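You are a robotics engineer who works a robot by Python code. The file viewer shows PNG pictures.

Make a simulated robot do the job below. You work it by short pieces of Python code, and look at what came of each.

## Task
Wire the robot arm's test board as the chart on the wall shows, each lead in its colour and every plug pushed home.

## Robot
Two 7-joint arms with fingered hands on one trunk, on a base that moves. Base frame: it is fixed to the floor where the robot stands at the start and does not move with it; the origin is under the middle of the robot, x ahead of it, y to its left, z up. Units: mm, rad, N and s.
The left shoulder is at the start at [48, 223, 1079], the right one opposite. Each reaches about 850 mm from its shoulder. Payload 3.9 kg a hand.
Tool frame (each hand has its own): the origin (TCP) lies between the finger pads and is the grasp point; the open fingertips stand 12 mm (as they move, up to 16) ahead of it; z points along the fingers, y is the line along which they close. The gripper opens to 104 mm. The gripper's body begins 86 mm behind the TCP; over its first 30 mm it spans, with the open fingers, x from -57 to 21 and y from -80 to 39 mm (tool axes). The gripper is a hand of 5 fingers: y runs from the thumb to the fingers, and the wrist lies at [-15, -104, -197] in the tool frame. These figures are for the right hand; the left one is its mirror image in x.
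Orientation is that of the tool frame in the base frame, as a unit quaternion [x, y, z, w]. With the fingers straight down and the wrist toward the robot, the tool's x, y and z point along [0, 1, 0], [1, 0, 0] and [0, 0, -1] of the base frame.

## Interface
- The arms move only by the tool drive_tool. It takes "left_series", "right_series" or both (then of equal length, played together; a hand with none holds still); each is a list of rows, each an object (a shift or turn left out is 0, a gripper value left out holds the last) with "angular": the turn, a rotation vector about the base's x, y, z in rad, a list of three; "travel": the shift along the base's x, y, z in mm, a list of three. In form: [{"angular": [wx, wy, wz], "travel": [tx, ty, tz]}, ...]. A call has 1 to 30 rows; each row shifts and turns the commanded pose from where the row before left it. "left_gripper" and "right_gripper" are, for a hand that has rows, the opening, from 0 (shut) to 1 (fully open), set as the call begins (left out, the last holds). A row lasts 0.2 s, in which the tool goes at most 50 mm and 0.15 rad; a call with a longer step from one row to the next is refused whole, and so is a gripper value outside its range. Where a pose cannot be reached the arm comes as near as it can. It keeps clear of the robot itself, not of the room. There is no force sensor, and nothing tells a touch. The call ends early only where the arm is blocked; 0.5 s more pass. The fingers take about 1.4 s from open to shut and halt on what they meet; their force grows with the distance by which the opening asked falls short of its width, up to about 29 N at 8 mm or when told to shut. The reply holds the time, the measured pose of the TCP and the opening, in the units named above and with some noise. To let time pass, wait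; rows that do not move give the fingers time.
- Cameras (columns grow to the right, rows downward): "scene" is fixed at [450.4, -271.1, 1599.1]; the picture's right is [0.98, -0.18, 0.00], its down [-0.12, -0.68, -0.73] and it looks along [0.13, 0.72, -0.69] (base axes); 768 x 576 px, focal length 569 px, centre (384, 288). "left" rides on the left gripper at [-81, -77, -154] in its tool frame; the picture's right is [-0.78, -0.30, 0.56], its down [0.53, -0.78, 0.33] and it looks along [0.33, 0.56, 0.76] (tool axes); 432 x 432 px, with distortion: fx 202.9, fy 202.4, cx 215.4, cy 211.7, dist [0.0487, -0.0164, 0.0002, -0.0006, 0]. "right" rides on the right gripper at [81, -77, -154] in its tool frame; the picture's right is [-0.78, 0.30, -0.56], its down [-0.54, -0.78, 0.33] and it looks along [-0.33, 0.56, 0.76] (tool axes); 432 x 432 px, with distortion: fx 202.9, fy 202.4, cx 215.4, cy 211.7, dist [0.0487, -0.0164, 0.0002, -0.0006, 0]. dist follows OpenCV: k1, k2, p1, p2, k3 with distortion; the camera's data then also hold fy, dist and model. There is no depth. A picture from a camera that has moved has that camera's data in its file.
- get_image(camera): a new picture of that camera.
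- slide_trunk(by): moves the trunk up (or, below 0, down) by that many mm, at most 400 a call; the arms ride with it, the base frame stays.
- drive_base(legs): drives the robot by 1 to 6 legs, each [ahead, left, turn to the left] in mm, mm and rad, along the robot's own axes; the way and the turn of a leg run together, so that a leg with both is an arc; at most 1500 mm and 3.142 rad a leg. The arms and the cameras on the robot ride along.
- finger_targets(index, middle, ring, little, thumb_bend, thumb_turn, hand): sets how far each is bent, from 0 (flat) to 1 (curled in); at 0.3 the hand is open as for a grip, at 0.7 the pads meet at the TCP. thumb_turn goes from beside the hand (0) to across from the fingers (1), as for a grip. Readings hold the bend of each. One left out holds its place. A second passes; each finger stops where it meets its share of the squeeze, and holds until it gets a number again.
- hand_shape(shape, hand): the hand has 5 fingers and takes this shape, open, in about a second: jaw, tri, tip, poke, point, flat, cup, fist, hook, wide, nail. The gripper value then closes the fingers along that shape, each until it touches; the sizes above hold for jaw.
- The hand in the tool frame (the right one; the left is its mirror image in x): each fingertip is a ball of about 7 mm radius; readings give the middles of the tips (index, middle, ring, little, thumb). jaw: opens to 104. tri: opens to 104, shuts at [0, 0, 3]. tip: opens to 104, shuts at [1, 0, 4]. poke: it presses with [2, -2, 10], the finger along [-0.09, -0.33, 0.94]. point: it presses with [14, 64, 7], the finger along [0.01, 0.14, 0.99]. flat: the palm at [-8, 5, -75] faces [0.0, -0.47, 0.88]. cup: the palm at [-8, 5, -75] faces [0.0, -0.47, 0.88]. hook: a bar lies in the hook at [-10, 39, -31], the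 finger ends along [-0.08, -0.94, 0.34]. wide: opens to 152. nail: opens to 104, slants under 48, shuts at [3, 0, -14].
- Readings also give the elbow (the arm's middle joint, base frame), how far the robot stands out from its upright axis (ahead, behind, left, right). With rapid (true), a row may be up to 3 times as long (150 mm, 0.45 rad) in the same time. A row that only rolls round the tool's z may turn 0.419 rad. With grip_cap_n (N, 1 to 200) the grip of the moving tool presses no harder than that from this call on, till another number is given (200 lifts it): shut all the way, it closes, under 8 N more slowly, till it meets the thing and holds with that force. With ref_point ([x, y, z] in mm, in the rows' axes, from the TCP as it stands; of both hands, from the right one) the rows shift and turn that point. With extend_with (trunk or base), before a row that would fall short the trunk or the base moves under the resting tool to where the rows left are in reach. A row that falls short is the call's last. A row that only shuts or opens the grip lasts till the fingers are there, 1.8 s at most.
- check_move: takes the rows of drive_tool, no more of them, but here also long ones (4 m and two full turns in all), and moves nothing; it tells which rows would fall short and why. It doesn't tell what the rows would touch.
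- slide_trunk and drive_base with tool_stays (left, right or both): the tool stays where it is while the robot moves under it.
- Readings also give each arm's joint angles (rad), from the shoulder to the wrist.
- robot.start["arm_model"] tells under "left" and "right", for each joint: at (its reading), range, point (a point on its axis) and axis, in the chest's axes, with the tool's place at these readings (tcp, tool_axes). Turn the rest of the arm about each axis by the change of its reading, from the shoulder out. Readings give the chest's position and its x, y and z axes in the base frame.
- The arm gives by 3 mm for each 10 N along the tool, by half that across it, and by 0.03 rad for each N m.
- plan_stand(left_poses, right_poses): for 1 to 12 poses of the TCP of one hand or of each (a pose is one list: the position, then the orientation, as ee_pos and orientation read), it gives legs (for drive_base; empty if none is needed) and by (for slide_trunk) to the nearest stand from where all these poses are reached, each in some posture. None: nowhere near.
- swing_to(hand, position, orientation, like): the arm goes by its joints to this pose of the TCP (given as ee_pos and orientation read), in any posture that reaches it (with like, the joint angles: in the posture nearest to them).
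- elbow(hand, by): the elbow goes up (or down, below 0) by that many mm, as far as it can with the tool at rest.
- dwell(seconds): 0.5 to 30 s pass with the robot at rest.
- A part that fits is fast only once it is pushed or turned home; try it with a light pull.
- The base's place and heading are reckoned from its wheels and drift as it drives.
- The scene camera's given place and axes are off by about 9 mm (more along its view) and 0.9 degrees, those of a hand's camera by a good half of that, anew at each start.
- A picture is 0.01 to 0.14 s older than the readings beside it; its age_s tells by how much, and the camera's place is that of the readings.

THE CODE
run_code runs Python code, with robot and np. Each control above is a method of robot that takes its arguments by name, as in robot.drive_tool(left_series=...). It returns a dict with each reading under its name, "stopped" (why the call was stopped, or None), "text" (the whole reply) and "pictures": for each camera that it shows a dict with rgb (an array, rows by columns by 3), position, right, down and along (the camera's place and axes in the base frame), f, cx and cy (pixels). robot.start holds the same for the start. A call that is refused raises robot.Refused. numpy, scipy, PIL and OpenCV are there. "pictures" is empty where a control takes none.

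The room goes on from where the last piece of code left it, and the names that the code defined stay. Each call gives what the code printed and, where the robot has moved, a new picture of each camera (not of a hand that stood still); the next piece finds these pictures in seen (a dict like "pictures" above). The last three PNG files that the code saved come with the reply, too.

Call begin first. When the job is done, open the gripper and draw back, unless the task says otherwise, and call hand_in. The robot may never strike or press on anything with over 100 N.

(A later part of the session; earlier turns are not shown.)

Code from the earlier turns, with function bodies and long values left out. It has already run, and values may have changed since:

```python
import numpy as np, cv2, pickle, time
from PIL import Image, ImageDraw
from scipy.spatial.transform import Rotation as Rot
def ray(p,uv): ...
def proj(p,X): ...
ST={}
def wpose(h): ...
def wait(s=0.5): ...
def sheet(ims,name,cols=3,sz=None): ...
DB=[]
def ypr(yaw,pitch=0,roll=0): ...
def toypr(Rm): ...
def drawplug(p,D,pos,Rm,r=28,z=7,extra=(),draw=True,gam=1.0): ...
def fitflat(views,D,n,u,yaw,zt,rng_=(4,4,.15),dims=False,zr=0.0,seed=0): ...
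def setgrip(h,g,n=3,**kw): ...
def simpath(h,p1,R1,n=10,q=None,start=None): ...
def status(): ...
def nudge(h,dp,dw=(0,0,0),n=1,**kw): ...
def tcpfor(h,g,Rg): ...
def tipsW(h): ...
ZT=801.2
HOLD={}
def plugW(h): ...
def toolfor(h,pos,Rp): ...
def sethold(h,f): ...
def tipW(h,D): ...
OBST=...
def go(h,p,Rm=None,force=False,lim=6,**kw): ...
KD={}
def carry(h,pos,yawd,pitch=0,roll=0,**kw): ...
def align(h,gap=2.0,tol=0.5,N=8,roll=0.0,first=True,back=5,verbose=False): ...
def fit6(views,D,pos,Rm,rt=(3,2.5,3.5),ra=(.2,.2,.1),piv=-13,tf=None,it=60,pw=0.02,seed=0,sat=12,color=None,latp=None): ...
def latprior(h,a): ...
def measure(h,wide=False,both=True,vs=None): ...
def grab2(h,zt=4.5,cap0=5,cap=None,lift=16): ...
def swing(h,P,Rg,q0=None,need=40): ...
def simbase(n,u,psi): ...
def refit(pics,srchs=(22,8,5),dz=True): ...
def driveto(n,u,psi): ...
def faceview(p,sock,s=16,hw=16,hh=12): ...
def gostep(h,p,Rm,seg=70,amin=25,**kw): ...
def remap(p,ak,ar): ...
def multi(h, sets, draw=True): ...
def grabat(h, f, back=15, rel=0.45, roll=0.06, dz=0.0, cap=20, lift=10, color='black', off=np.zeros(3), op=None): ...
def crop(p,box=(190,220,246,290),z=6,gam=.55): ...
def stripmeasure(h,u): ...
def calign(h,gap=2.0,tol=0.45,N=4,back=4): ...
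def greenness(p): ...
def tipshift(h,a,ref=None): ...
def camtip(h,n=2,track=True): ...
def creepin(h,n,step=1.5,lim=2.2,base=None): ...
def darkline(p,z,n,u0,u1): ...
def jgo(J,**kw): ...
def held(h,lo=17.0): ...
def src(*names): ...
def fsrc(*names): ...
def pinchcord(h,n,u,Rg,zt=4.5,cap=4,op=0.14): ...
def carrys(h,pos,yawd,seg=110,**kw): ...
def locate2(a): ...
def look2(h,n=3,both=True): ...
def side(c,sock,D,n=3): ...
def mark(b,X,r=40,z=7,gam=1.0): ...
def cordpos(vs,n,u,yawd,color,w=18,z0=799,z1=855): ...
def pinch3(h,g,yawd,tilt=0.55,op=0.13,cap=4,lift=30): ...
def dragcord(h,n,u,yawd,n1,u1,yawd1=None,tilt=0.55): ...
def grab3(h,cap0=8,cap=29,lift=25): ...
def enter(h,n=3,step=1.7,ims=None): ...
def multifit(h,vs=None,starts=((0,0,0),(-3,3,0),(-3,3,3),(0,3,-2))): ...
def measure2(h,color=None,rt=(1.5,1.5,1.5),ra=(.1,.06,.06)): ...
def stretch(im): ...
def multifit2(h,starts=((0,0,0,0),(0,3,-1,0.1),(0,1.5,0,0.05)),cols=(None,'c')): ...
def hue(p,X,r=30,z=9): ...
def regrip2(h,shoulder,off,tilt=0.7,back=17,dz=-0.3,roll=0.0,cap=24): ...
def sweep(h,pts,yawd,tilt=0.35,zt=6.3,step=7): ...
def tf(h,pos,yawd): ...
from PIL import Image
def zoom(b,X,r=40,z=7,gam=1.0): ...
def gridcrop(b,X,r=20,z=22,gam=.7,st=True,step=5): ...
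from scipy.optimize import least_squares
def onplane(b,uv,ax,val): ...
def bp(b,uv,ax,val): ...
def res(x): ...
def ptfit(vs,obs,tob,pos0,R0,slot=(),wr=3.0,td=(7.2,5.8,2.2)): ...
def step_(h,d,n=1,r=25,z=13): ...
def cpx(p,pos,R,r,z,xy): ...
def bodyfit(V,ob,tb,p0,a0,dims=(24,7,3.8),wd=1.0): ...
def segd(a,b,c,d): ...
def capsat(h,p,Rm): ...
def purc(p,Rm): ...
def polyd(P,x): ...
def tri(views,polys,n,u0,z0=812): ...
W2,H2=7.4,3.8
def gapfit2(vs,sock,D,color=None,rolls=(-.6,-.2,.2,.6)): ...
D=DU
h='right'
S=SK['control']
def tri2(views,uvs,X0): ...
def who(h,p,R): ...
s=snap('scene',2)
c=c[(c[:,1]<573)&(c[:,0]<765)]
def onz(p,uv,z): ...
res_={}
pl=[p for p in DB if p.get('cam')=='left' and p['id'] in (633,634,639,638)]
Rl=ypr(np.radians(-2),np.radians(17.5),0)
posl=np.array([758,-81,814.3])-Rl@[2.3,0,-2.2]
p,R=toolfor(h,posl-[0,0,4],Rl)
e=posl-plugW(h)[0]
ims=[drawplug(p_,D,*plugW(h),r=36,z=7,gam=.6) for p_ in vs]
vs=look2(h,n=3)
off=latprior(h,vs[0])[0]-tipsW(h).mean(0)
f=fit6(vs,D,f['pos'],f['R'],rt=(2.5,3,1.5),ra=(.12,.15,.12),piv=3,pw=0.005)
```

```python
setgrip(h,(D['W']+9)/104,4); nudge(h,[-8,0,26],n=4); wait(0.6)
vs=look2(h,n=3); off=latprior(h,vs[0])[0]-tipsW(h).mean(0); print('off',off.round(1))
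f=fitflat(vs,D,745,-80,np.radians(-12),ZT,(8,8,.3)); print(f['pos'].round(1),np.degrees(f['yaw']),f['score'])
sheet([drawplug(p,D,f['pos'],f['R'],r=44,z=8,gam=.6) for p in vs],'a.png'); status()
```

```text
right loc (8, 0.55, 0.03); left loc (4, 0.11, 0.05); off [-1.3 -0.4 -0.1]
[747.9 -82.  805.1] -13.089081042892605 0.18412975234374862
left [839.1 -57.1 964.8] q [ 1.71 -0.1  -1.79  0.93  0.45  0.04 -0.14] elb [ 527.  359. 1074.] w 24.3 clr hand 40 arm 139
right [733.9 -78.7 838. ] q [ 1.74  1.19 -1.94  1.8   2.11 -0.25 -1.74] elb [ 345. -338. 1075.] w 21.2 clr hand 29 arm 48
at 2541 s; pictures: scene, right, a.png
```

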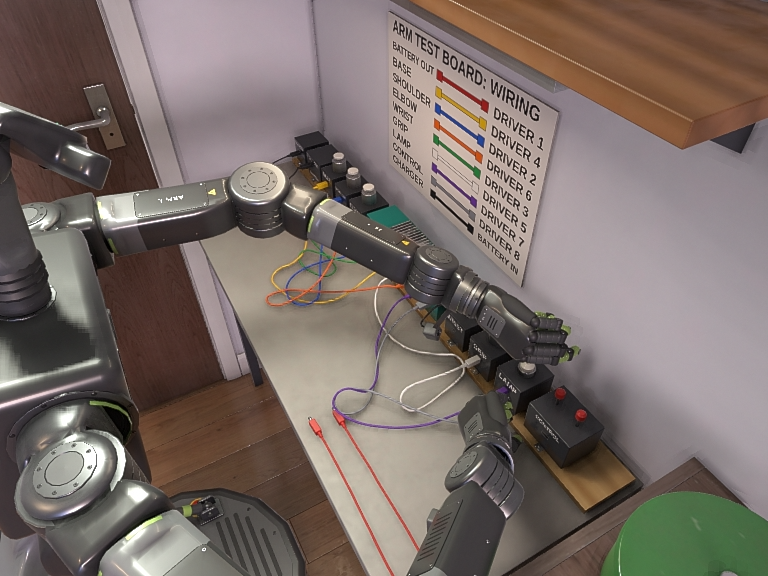

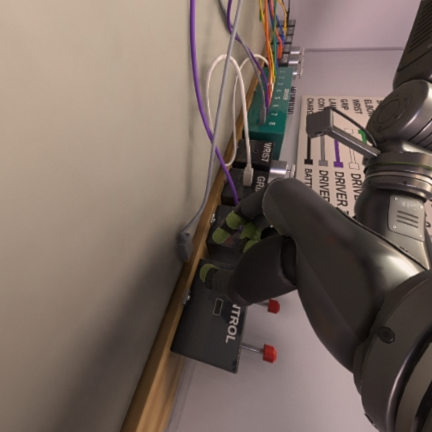

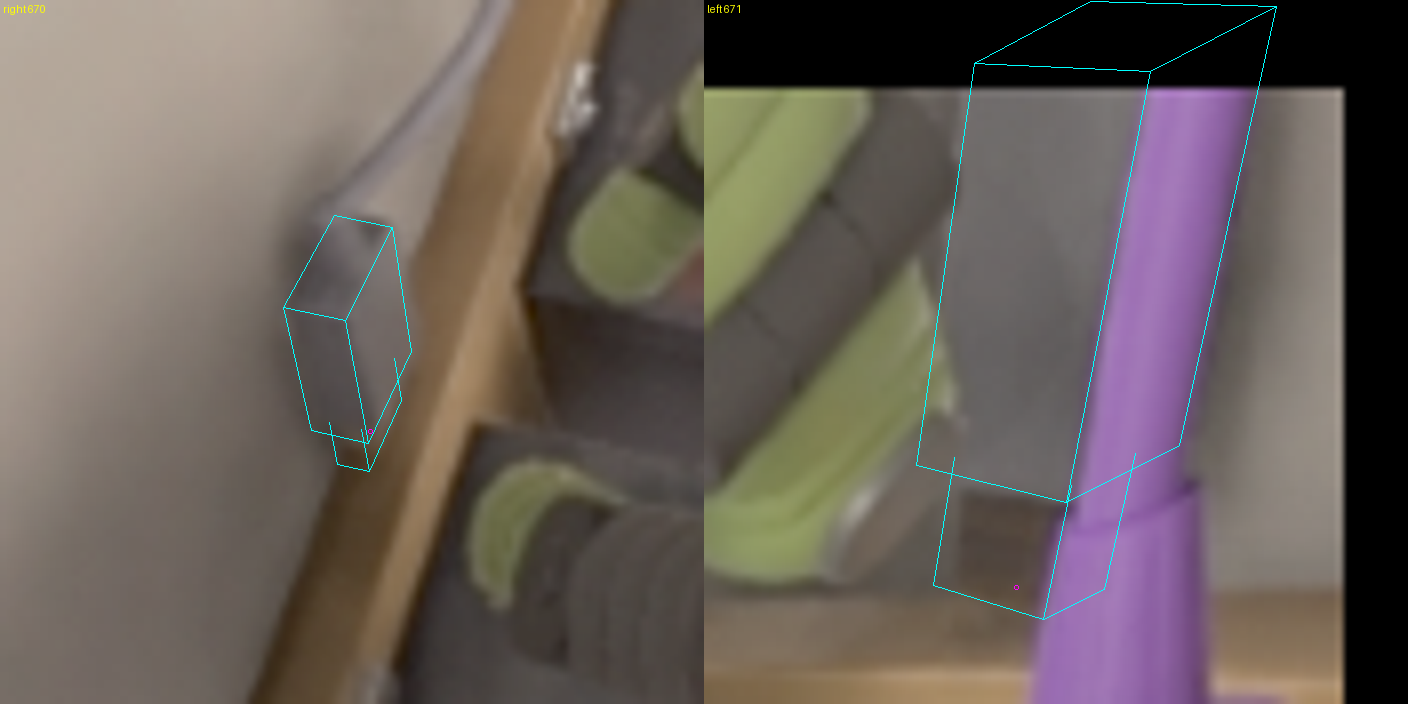

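```python
Rc=Rot.from_rotvec([0.04,0,-0.02]).as_matrix()@wpose(h)[1]
f['yaw']=np.radians(-9); f['R']=ypr(f['yaw']); g=f['pos']+f['R']@[-15.5,0,0]-off
print(simpath(h,tcpfor(h,[g[0],g[1],ZT+8],Rc),Rc))
go(h,tcpfor(h,[g[0],g[1],ZT+17],Rc),Rc,step=8,lim=0); t=tipsW(h).mean(0)
nudge(h,[(g[0]-t[0])*.7,(g[1]-t[1])*.7,ZT+9-t[2]],n=3); log=[tipsW(h)[:,2].round(1).tolist()]
for i in range(4): nudge(h,[0,0,-1.5]); log.append(tipsW(h)[:,2].round(1).tolist())
print(log,tipsW(h).round(1).tolist(),g.round(1))
setgrip(h,0.0,10,grip_cap_n=5); p,Rm=wpose(h); t=tipsW(h).mean(0); print('closed',ST[h+'_width'],tipsW(h).round(1).tolist())
pos=f['pos']-off*[1,1,0]; lat=f['R'][:,1]*((t-pos)@f['R'][:,1]); HOLD[h]=[Rm.T@(pos+lat-p),Rm.T@f['R']]; KD[h]['back']=15
for i in range(5):
    nudge(h,[-0.7,0,4],n=3); print(tipsW(h)[:,2].round(1),ST[h+'_width'],ST[h+'_fingertips'][0],ST[h+'_fingertips'][4])
held(h,15); nudge(h,[0,0,5]); ims=measure(h,wide=True); sheet(ims,'a.png')
```

```text
{'hand': 9, 'tips': 1, 'arm': 30, 'pair': 47, 'err': 0.0, 'q': array([ 1.582,  1.187, -1.834,  1.777,  2.204, -0.197, -1.87 ])}
[[811.3, 809.2], [809.6, 808.6], [808.6, 807.7], [808.6, 808.4], [808.2, 808.0]] [[735.1, -59.6, 808.2], [734.5, -97.4, 808.0]] [733.9 -79.2 805.2]
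closed 4.3 [[736.3, -67.2, 806.6], [737.4, -94.5, 808.1]]
[807.4 807.7] 5.0 [0.9, 10.6, 4.5] [-2.0, -16.7, 4.4]
[812.5 812.8] 5.0 [0.9, 10.6, 4.5] [-2.0, -16.7, 4.4]
[816.4 816.7] 5.0 [0.9, 10.6, 4.5] [-2.0, -16.7, 4.4]
[820.7 821. ] 5.0 [0.9, 10.6, 4.5] [-2.0, -16.7, 4.4]
[824.1 824.4] 5.0 [0.9, 10.6, 4.5] [-2.0, -16.7, 4.4]
right loc (11, 1.07, 0.04); left loc (4, 0.08, 0.06); tip [752.4 -84.  826.6] ypr [-5.9 -0.7 -2.2] score 0.39 moved [-1.7  1.4 -1.7] tilt 0.87 pinch in plug [-12.4  -0.6   2.3]
at 2554 s; pictures: scene, right, a.png
```

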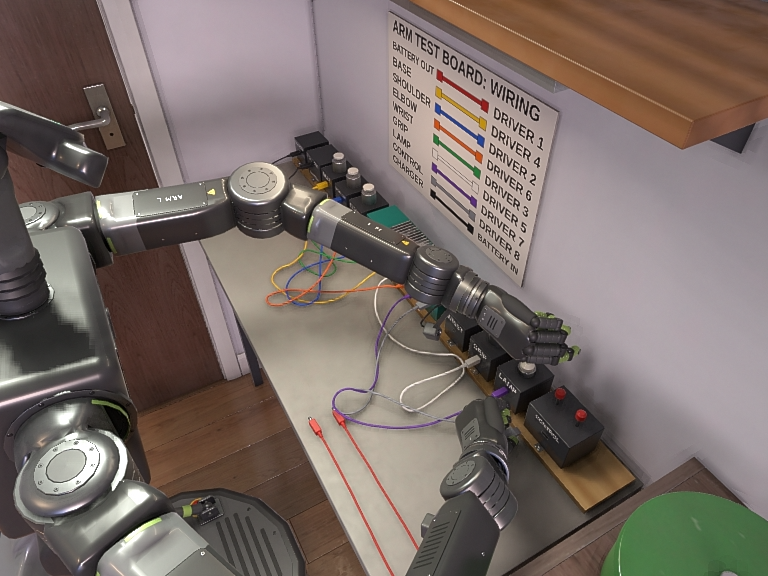

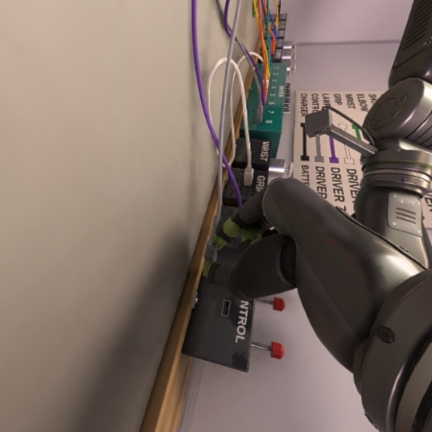

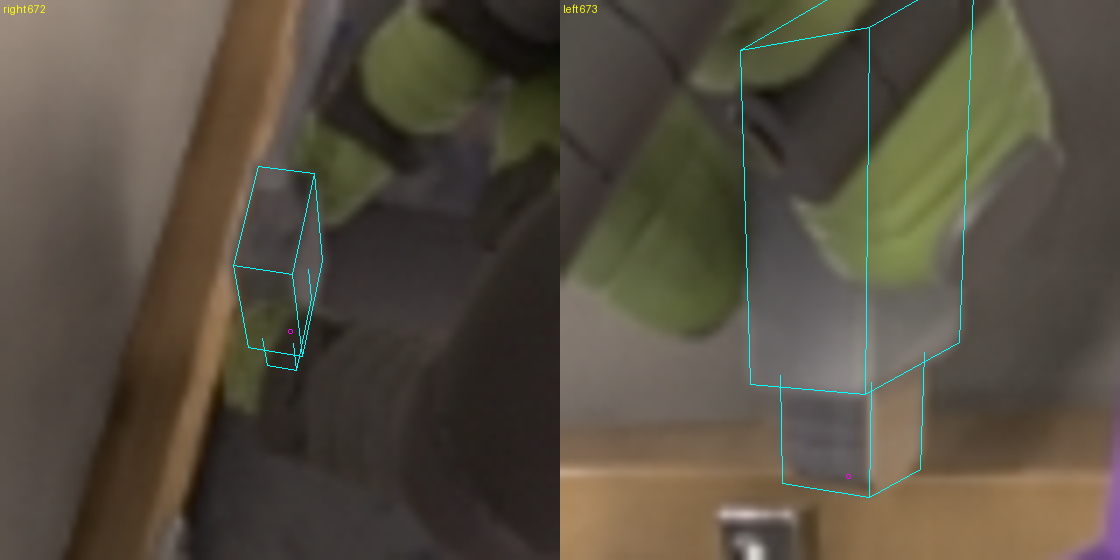

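```python
pos,Rp=plugW(h); posl=np.array([758,-82,814.2])-Rp@[2.0,0,-2.2]; e=posl-pos; print(e.round(1))
nudge(h,[e[0],e[1],0],n=3); e=posl-plugW(h)[0]; nudge(h,e,n=3); wait(0.5); print((plugW(h)[0]-posl).round(1),tipsW(h).round(1).tolist())
for i in range(7):
    z=tipsW(h)[:,2].mean()
    if z<811.0: break
    nudge(h,[0.2,0,-min(2.0,z-809.8)]); print(tipsW(h).round(1).tolist(),ST[h+'_width'])
wait(0.5); vs=look2(h,n=3); off=latprior(h,vs[0])[0]-tipsW(h).mean(0)
f=fit6(vs,D,np.array([755.3,-81,815.2]),ypr(np.radians(-5),np.radians(21),0),rt=(2.5,3,1.5),ra=(.12,.15,.12),piv=3,pw=0.005)
print(f['pos'].round(1),np.degrees(toypr(f['R'])).round(1),f['score']); print('tips in plug',((tipsW(h)+off-f['pos'])@f['R']).round(1))
sheet([drawplug(p_,D,f['pos'],f['R'],r=40,z=10,extra=list(tipsW(h)+off),gam=.6) for p_ in vs],'a.png')
```

```text
[ 12.6   1.4 -10.3]
[ 0.1  1.6 -0.9] [[744.7, -65.3, 818.9], [745.6, -92.7, 819.2]]
[[744.7, -65.7, 817.6], [745.6, -93.1, 817.9]] 5.0
[[744.5, -65.9, 816.4], [745.4, -93.3, 816.7]] 5.0
[[744.6, -66.0, 814.7], [745.5, -93.4, 815.0]] 5.0
[[744.6, -66.6, 811.5], [745.5, -94.1, 811.8]] 5.1
[[745.3, -65.1, 811.1], [746.2, -92.5, 811.4]] 5.1
[[745.6, -66.6, 809.0], [745.9, -92.5, 812.1]] 5.0
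right loc (16, 0.48, 0.05); left loc (3, 0.16, 0.1); [756.1 -79.9 815.7] [-1.7 20.1  1.8] 0.287
tips in plug [[-13.1  14.4  -1.7]
 [-11.6 -13.3   2.3]]
at 2561 s; pictures: scene, right, a.png
```

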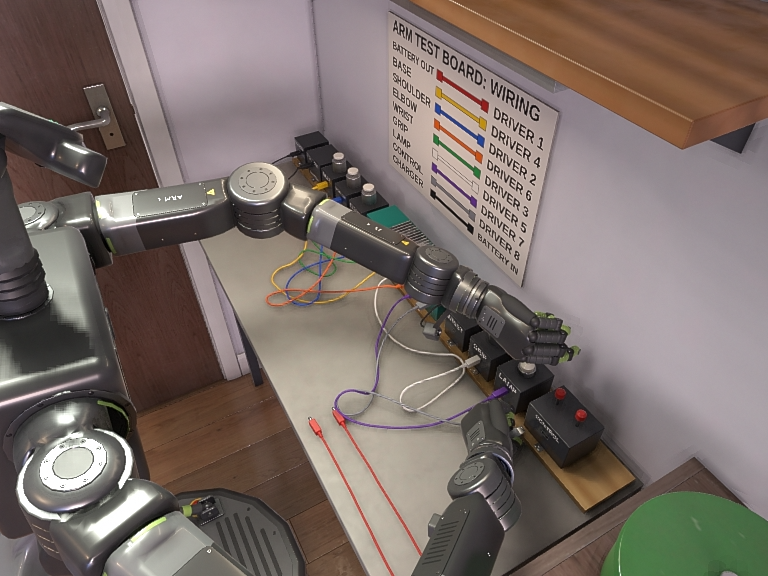

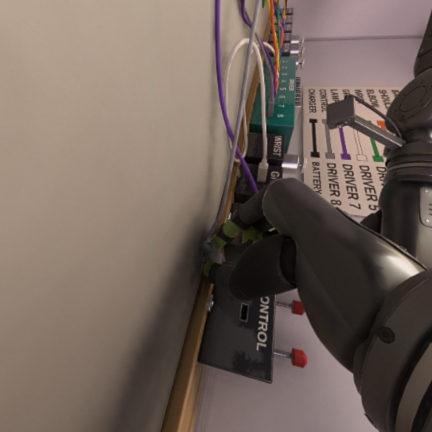

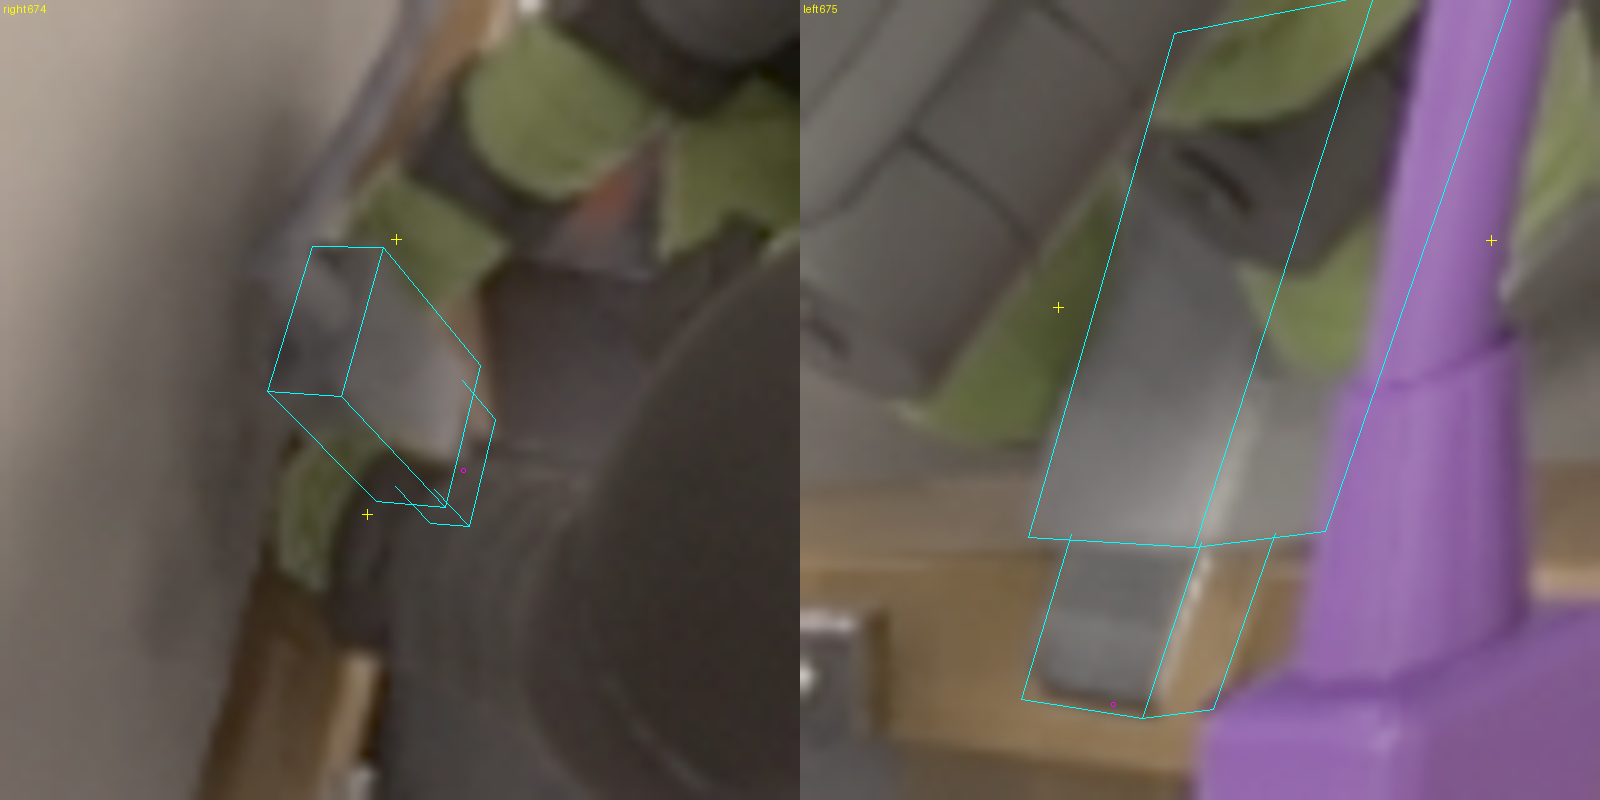

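```python
nudge(h,[0,0,-1.0],dw=(0.03,0,0)); print(tipsW(h).round(1).tolist())
nudge(h,[0,0,-1.0],dw=(0.03,0,0)); print(tipsW(h).round(1).tolist())
p,Rm=wpose(h); HOLD[h]=[Rm.T@(f['pos']-off-p),Rm.T@f['R']]; KD[h]['back']=13
nudge(h,[0,0,4],dw=(-0.06,0,0),n=2); setgrip(h,0.0,3,grip_cap_n=9); print(tipsW(h).round(1).tolist())
nudge(h,[-6,0,12],n=3); print(held(h,15))
ims=measure(h,wide=True); sheet(ims,'a.png'); status()
```

```text
[[746.0, -64.3, 809.1], [745.4, -92.2, 811.8]]
[[746.0, -64.0, 809.1], [745.3, -91.9, 810.9]]
[[745.5, -65.1, 810.0], [745.3, -93.0, 812.5]]
([1.4, 12.0, 5.6], [-2.5, -15.6, 3.1])
right loc (13, 0.42, 0.05); left loc (4, 0.1, 0.06); tip [759.8 -80.7 827.7] ypr [-2.7 14.  -2.6] score 0.299 moved [-0.2 -2.8 -3.6] tilt 0.86 pinch in plug [-11.9   0.3   0.8]
left [839.2 -57.6 966.1] q [ 1.7  -0.1  -1.79  0.92  0.45  0.05 -0.15] elb [ 525.  359. 1077.] w 24.3 clr hand 40 arm 140
right [736.1 -75.5 825.5] q [ 1.59  1.19 -1.81  1.77  2.18 -0.23 -1.83] elb [ 346. -334. 1059.] w 6.6 clr hand 20 arm 36
at 2565 s; pictures: scene, right, a.png
```

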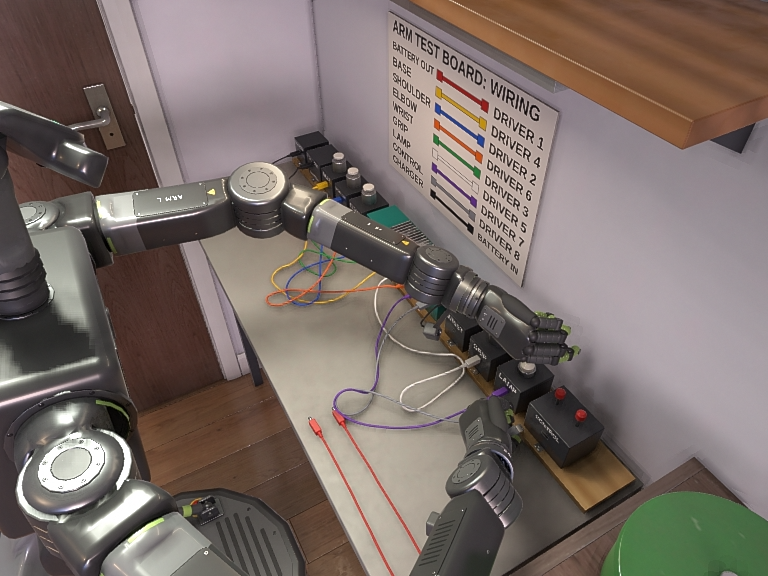

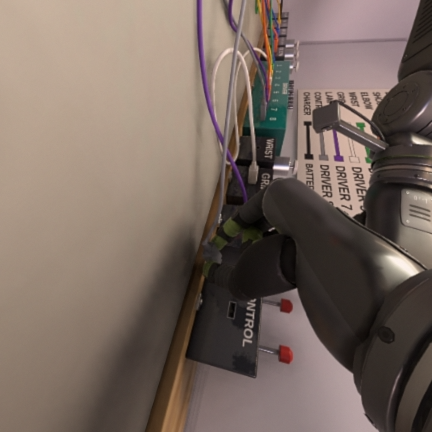

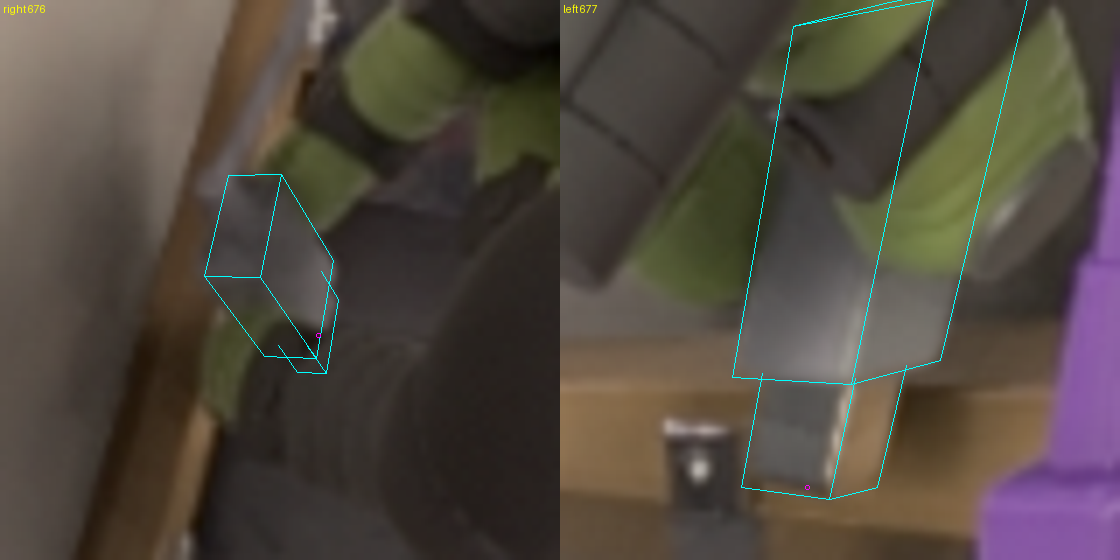

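```python
setgrip(h,0.0,3,grip_cap_n=14); print(held(h,15))
W_=[((735,-95,845),0),((745,-117.9,846.3),0),((753.6,-117.9,846.3),0)]
q=None; st=wpose(h)
for p,y in W_+[((770.6,-117.9,846.3),0)]:
    p,R=tf(h,p,y); s_=simpath(h,p,R,q=q,start=st); q=s_['q']; st=(p,R); print({k:v for k,v in s_.items() if k!='q'},np.round(q,2))
print(who(h,p,R))
for p,y in W_: carry(h,np.array(p,float),y,step=6,astep=.05,lim=3); print(held(h,15))
ims=measure2(h,None,rt=(2,2,2),ra=(.1,.1,.08)); sheet(ims,'a.png'); status()
```

```text
([1.4, 12.0, 5.6], [-1.4, -15.0, 3.8])
{'hand': 20, 'tips': 16, 'arm': 37, 'pair': 30, 'err': 0.001} [ 1.7   1.18 -1.79  1.67  2.3  -0.58 -1.73]
{'hand': -3, 'tips': 30, 'arm': 29, 'pair': 30, 'err': 0.0} [ 1.67  1.18 -1.75  1.58  2.36 -0.65 -1.82]
{'hand': -3, 'tips': 21, 'arm': 22, 'pair': 27, 'err': 0.0} [ 1.67  1.16 -1.75  1.55  2.37 -0.66 -1.83]
{'hand': -3, 'tips': 4, 'arm': 9, 'pair': 20, 'err': 0.0} [ 1.66  1.11 -1.73  1.47  2.39 -0.69 -1.86]
[(12, [654.0, -238.0, 1006.0], 58.0, -3, ([612, -505, 0], [830, -293, 1008])), (0, [758.0, -114.0, 848.0], 8.0, 4, ([770, -162, 800], [870, 863, 875])), (18, [560.0, -267.0, 1024.0], 52.0, 8, ([612, -505, 0], [830, -293, 1008])), (5, [762.0, -109.0, 922.0], 14.0, 9, ([785, -145, 800], [815, 145, 917]))]
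([2.0, 9.3, 5.6], [-1.4, -15.0, 3.8])
Traceback (most recent call last):
  File "code399", line 7, in <module>
    for p,y in W_: carry(h,np.array(p,float),y,step=6,astep=.05,lim=3); print(held(h,15))
                   ~~~~~^^^^^^^^^^^^^^^^^^^^^^^^^^^^^^^^^^^^^^^^^^^^^^
Halt: right path: {'hand': -3, 'tips': 30, 'arm': 29, 'pair': 30, 'err': 0.0, 'q': array([ 1.712,  1.193, -1.79 ,  1.601,  2.369, -0.643, -1.817])}
at 2567 s; pictures: scene, right
```

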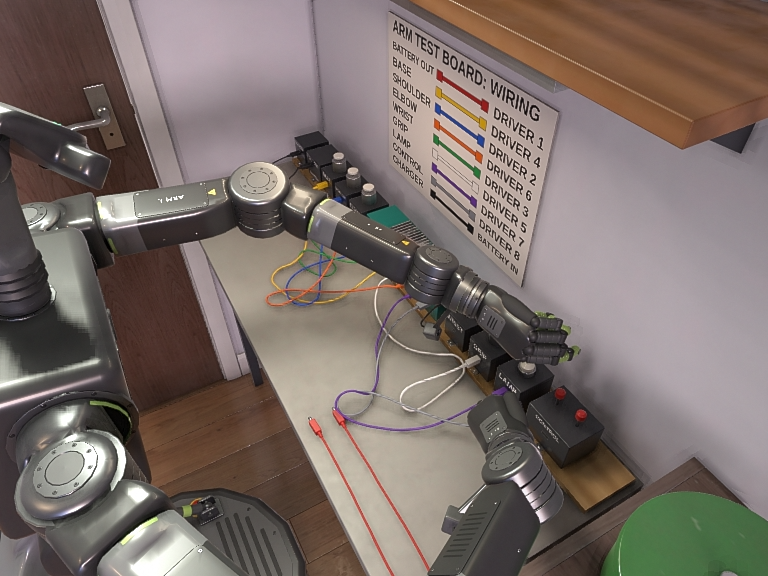

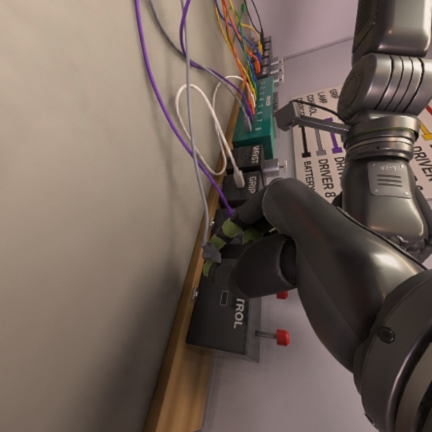

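```python
OBST[:]=[ob for ob in OBST if list(ob[0])!=[612,-505,0]]
prev=0
for dn in (20,35,48,60,72,84,94,103):
    OBST.append(([721-dn,-505,0],[721+dn,-399+np.sqrt(103**2-prev**2),1006])); prev=dn
print(who(h,*tf(h,S,0))[:3])
for p,y in W_[1:]: carry(h,np.array(p,float),y,step=6,astep=.05,lim=3); print(held(h,15))
ims=measure2(h,None,rt=(2,2,2),ra=(.1,.1,.08)); sheet(ims,'a.png'); status()
```

```text
[(0, [758.0, -114.0, 848.0], 8.0, 4, ([770, -162, 800], [870, 863, 875])), (12, [654.0, -238.0, 1006.0], 58.0, 9, ([673, -505, 0], [769, np.float64(-302.12895169350134), 1006])), (5, [762.0, -109.0, 922.0], 14.0, 9, ([785, -145, 800], [815, 145, 917]))]
([2.0, 9.3, 5.6], [-1.4, -15.0, 3.8])
([2.0, 9.3, 5.6], [-1.4, -15.0, 3.8])
right loc (7, 0.99, 0.07); left loc (4, 0.09, 0.06); tip-S [-9.9  2.  -1.3] ypr [0.9 1.1 1.7] score 0.257 moved [-1.4  1.6 -1.6] pinch [-12.3  -0.1   1. ]
left [839.1 -57.8 966.1] q [ 1.7  -0.1  -1.79  0.92  0.45  0.05 -0.15] elb [ 527.  359. 1073.] w 24.3 clr hand 40 arm 139
right [ 738.3 -113.6  850.7] q [ 1.71  1.17 -1.79  1.56  2.4  -0.65 -1.85] elb [ 354. -329. 1074.] w 3.6 clr hand 15 arm 50
at 2570 s; pictures: scene, right, a.png
```

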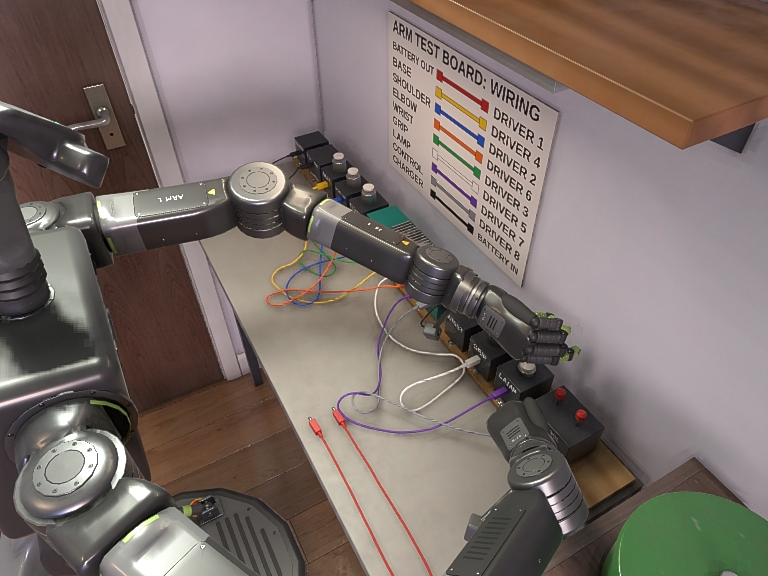

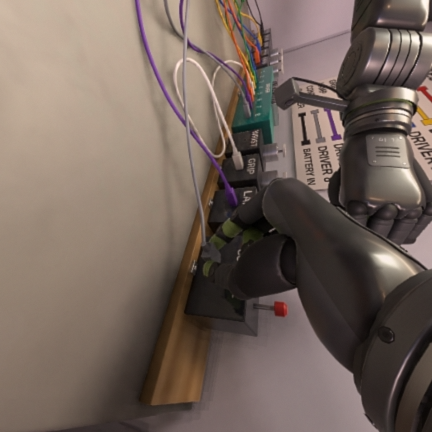

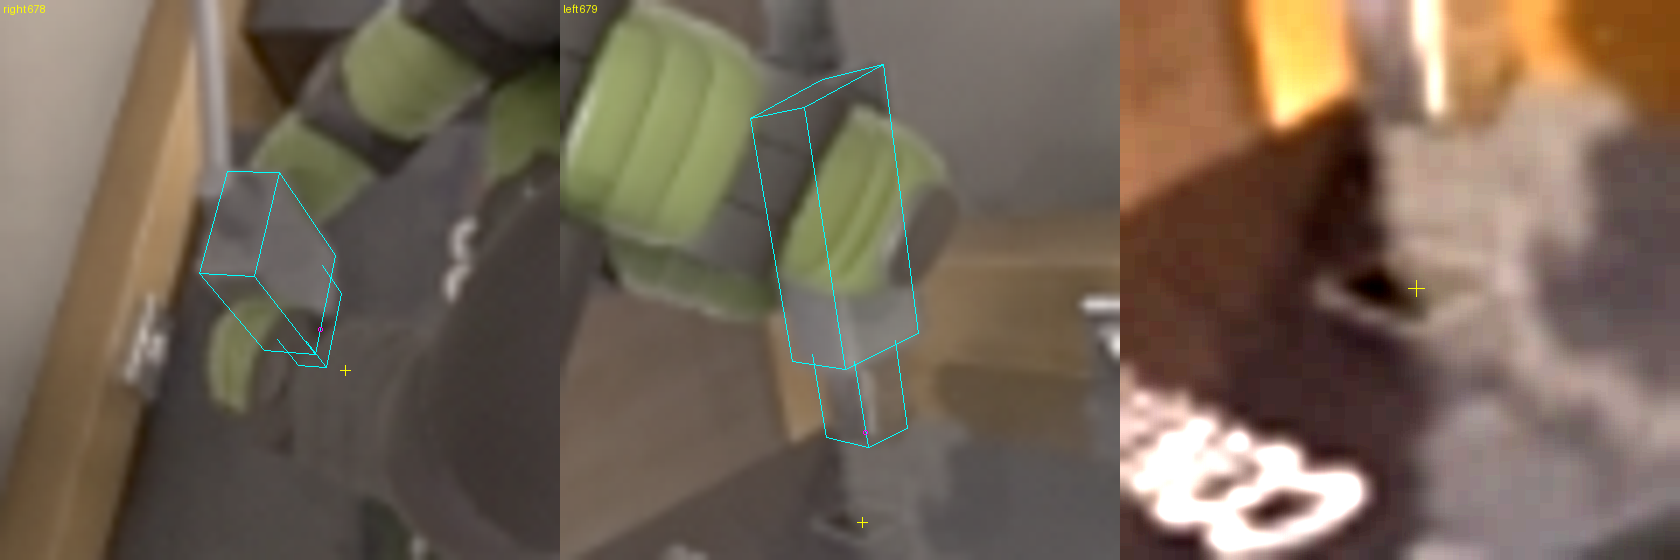

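```python
ids={p['id']:p for p in DB}
def slotdraw(p,S_,r=14,z=18):
    im=gridcrop(p,S_,r=r,z=z); d=ImageDraw.Draw(im); x0,y0,_=im.org
    P_=[tuple((proj(p,S_+np.array([0,6.25*a,2.7*b]))-[x0,y0]+.5)*z) for a,b in ((-1,-1),(-1,1),(1,1),(1,-1),(-1,-1))]; d.line(P_,fill=(0,255,255)); return im
vs=look2(h,n=8); pos0,R0=plugW(h)
sheet([slotdraw(ids[i_],S) for i_ in (661,674,676)],'a.png'); print([ids[i_]['loc']['n'] for i_ in (661,674,676)])
g0=gridcrop(vs[0],pos0-[10,0,0],r=20,z=22); g1=gridcrop(vs[1],S-[12,0,0],r=26,z=20); sheet([g0,g1],'b.png'); slotdraw(vs[1],S).save('c.png')
```

```text
right loc (7, 0.99, 0.06); left loc (4, 0.08, 0.06); [12, 16, 13]
at 2570 s; pictures: a.png, c.png
```

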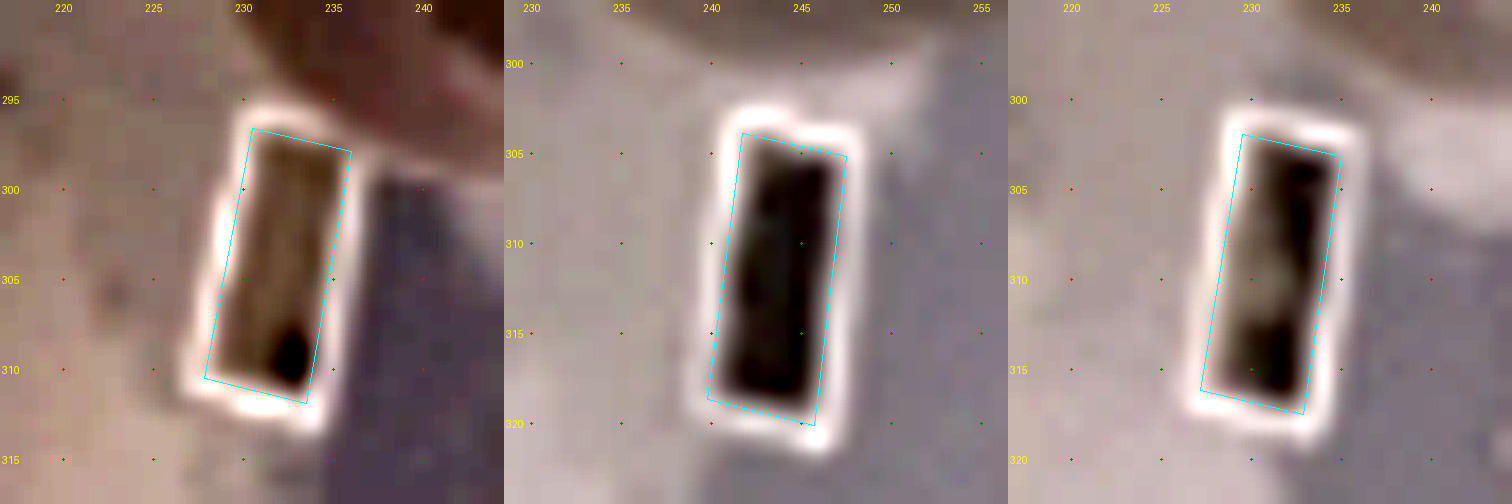

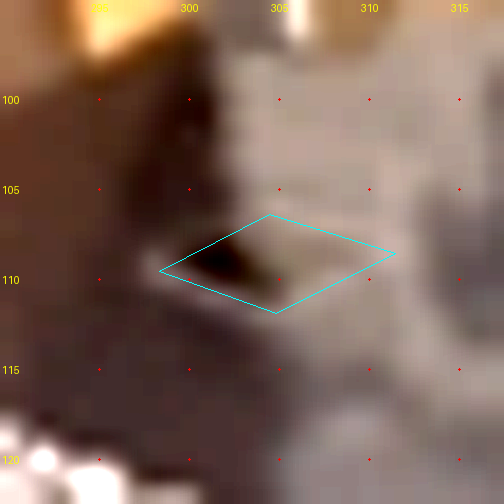

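```python
g0=gridcrop(vs[0],pos0-[10,0,0],r=20,z=22); g1=gridcrop(vs[1],S-[16,0,0],r=25,z=19); sheet([g0,g1],'b.png')
```

```text
at 2570 s; pictures: b.png
```

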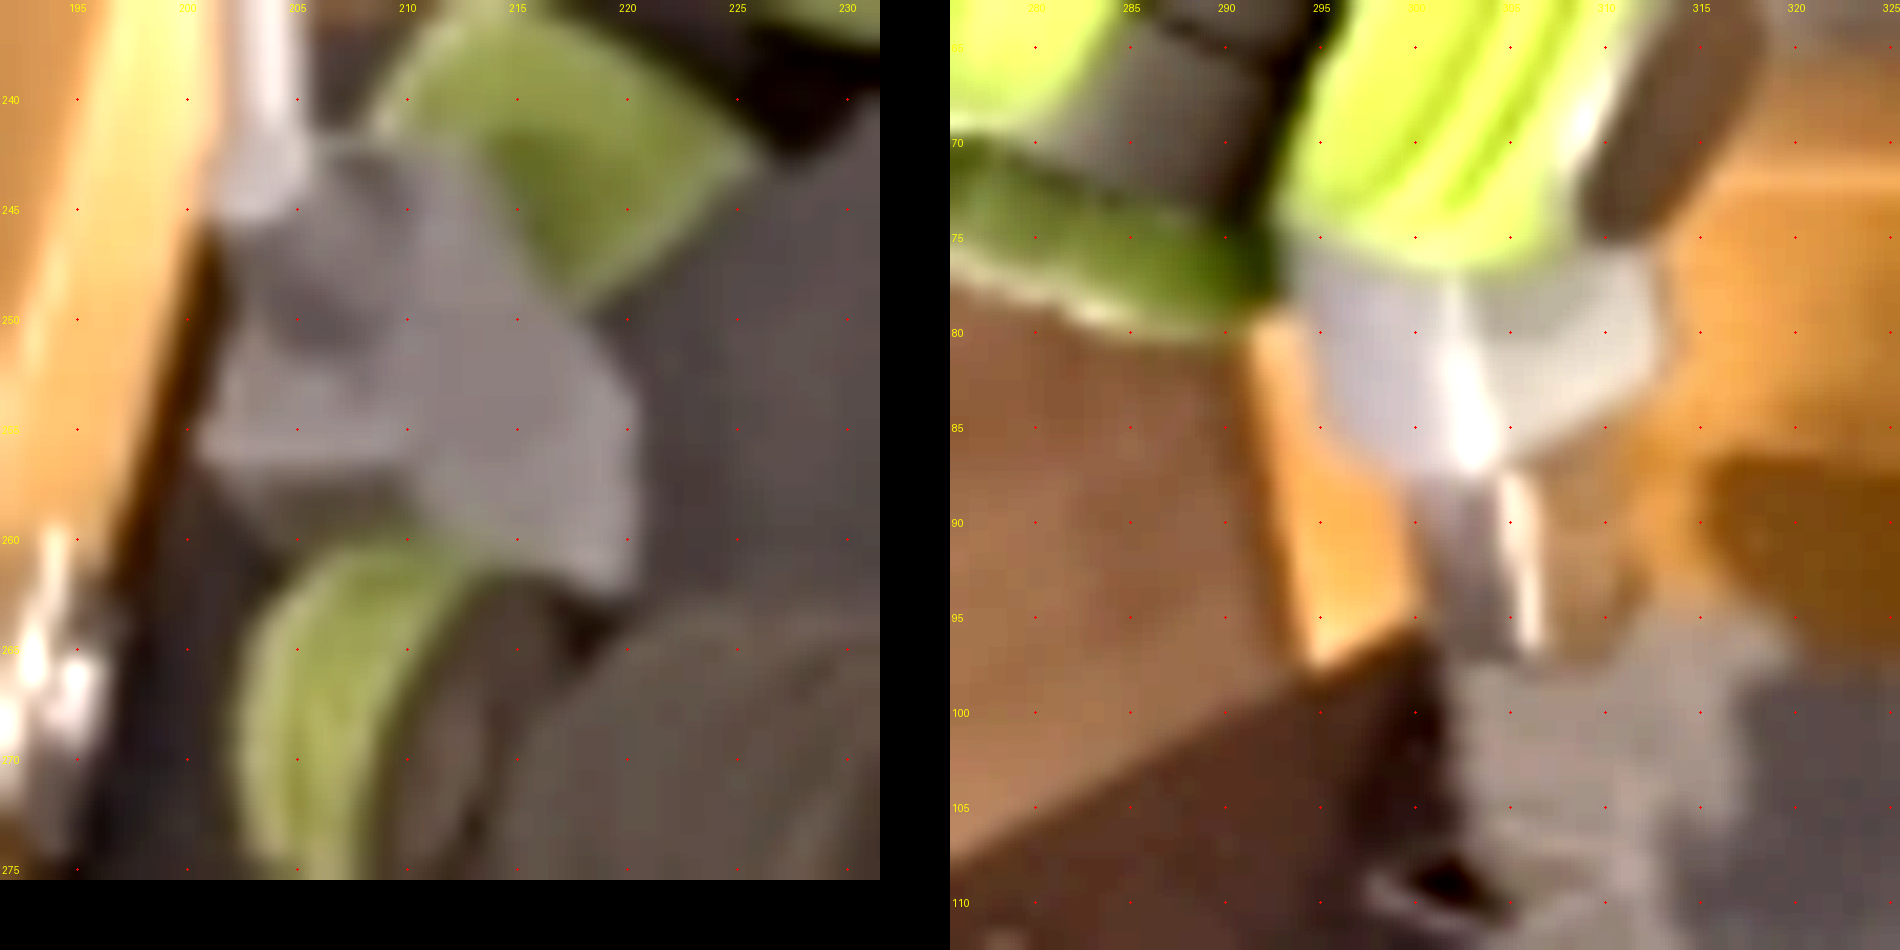

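```python
obs3=[(0,(212.8,242),(-24,W2,H2),1),(0,(205,241.7),(-24,W2,-H2),.6),(0,(200.2,256.2),(-24,-W2,-H2),1),(0,(209.5,256.3),(-24,-W2,H2),.7),(0,(220.8,253.5),(0,W2,H2),1),
(1,(303.2,87.7),(0,W2,H2),1),(1,(295.3,85.7),(0,-W2,H2),1),(1,(313.2,82.3),(0,W2,-H2),1)]
tob3=[((306.2,96.5),(1,1,1)),((300.8,95.5),(1,-1,1)),((312,93.5),(1,1,-1))]
slot3=[(1,(298.2,109.4),(-1,1)),(1,(304.7,111.7),(1,1))]
f=ptfit(vs,obs3,tob3,pos0,R0,slot3)
sheet([drawplug(p,D,f['pos'],f['R'],r=30,z=12,extra=[S],gam=.6) for p in vs],'a.png')
```

```text
tip-S [-9.4  3.1 -1.7] [1.6 0.9 3.2] cam [-0.  -0.1  0.1 -0.2  0.   0.1] res [-0.3 -0.   0.1 -0.   0.9 -0.2 -0.6  0.2 -0.3  0.  -0.1 -0.1  0.7  0.7  0.2  0.1 -0.2 -0.1 -0.4 -0.6 -0.2  0.   0.  -0.   0.1  0.1 -0.  -0.1  0.  -0.1  0.
  0.1  0.1  0.   0. ]
at 2570 s; pictures: a.png
```

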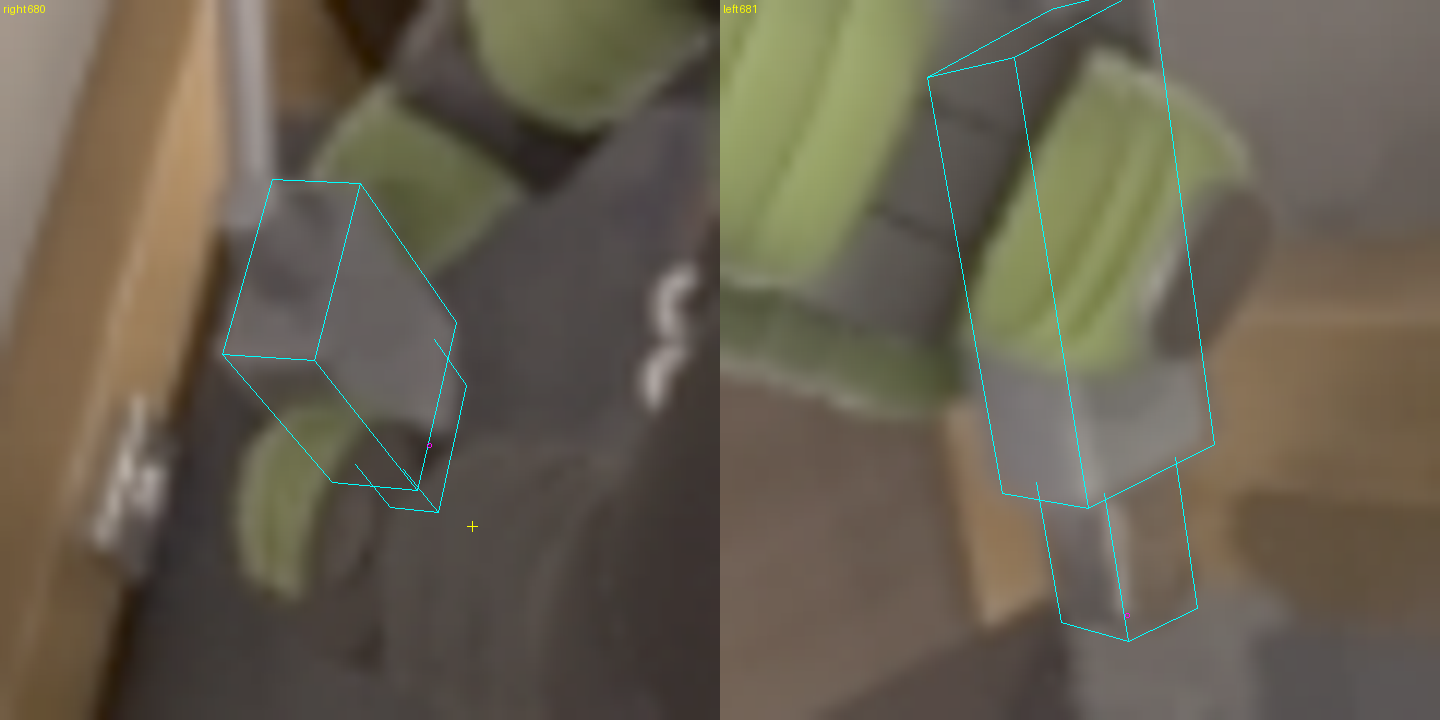

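```python
f['pos']=f['pos']+[-0.1,-0.3,0.1]; f['R']=ypr(np.radians(1.4),np.radians(0.9),np.radians(2.7)); sethold(h,f); print(tipW(h,D))
align(h,gap=3.0,roll=0.0,tol=0.45,N=4)
wait(0.5); print(tipW(h,D)[0]-S); vs=look2(h,n=8); pos0,R0=plugW(h)
g0=gridcrop(vs[0],pos0-[10,0,0],r=20,z=22); g1=gridcrop(vs[1],S-[8,0,0],r=22,z=22); sheet([g0,g1],'b.png')
sheet([drawplug(p,D,pos0,R0,r=30,z=12,extra=[S],gam=.6) for p in vs],'a.png'); status()
```

```text
(array([ 761.052, -115.08 ,  845.076]), array([1.4, 0.9, 2.7]))
align [[0.5, 0.4, -0.1]] [-0.1 -0.4  0.2]
[-2.759  0.646 -0.226]
right loc (8, 0.43, 0.06); left loc (3, 0.19, 0.1); left [839.1 -57.7 966.1] q [ 1.7  -0.1  -1.79  0.92  0.45  0.05 -0.15] elb [ 527.  359. 1073.] w 24.3 clr hand 40 arm 139
right [ 745.3 -115.   852.4] q [ 1.75  1.14 -1.83  1.55  2.31 -0.65 -1.75] elb [ 358. -327. 1079.] w 3.7 clr hand 19 arm 56
at 2572 s; pictures: scene, right, b.png, a.png
```

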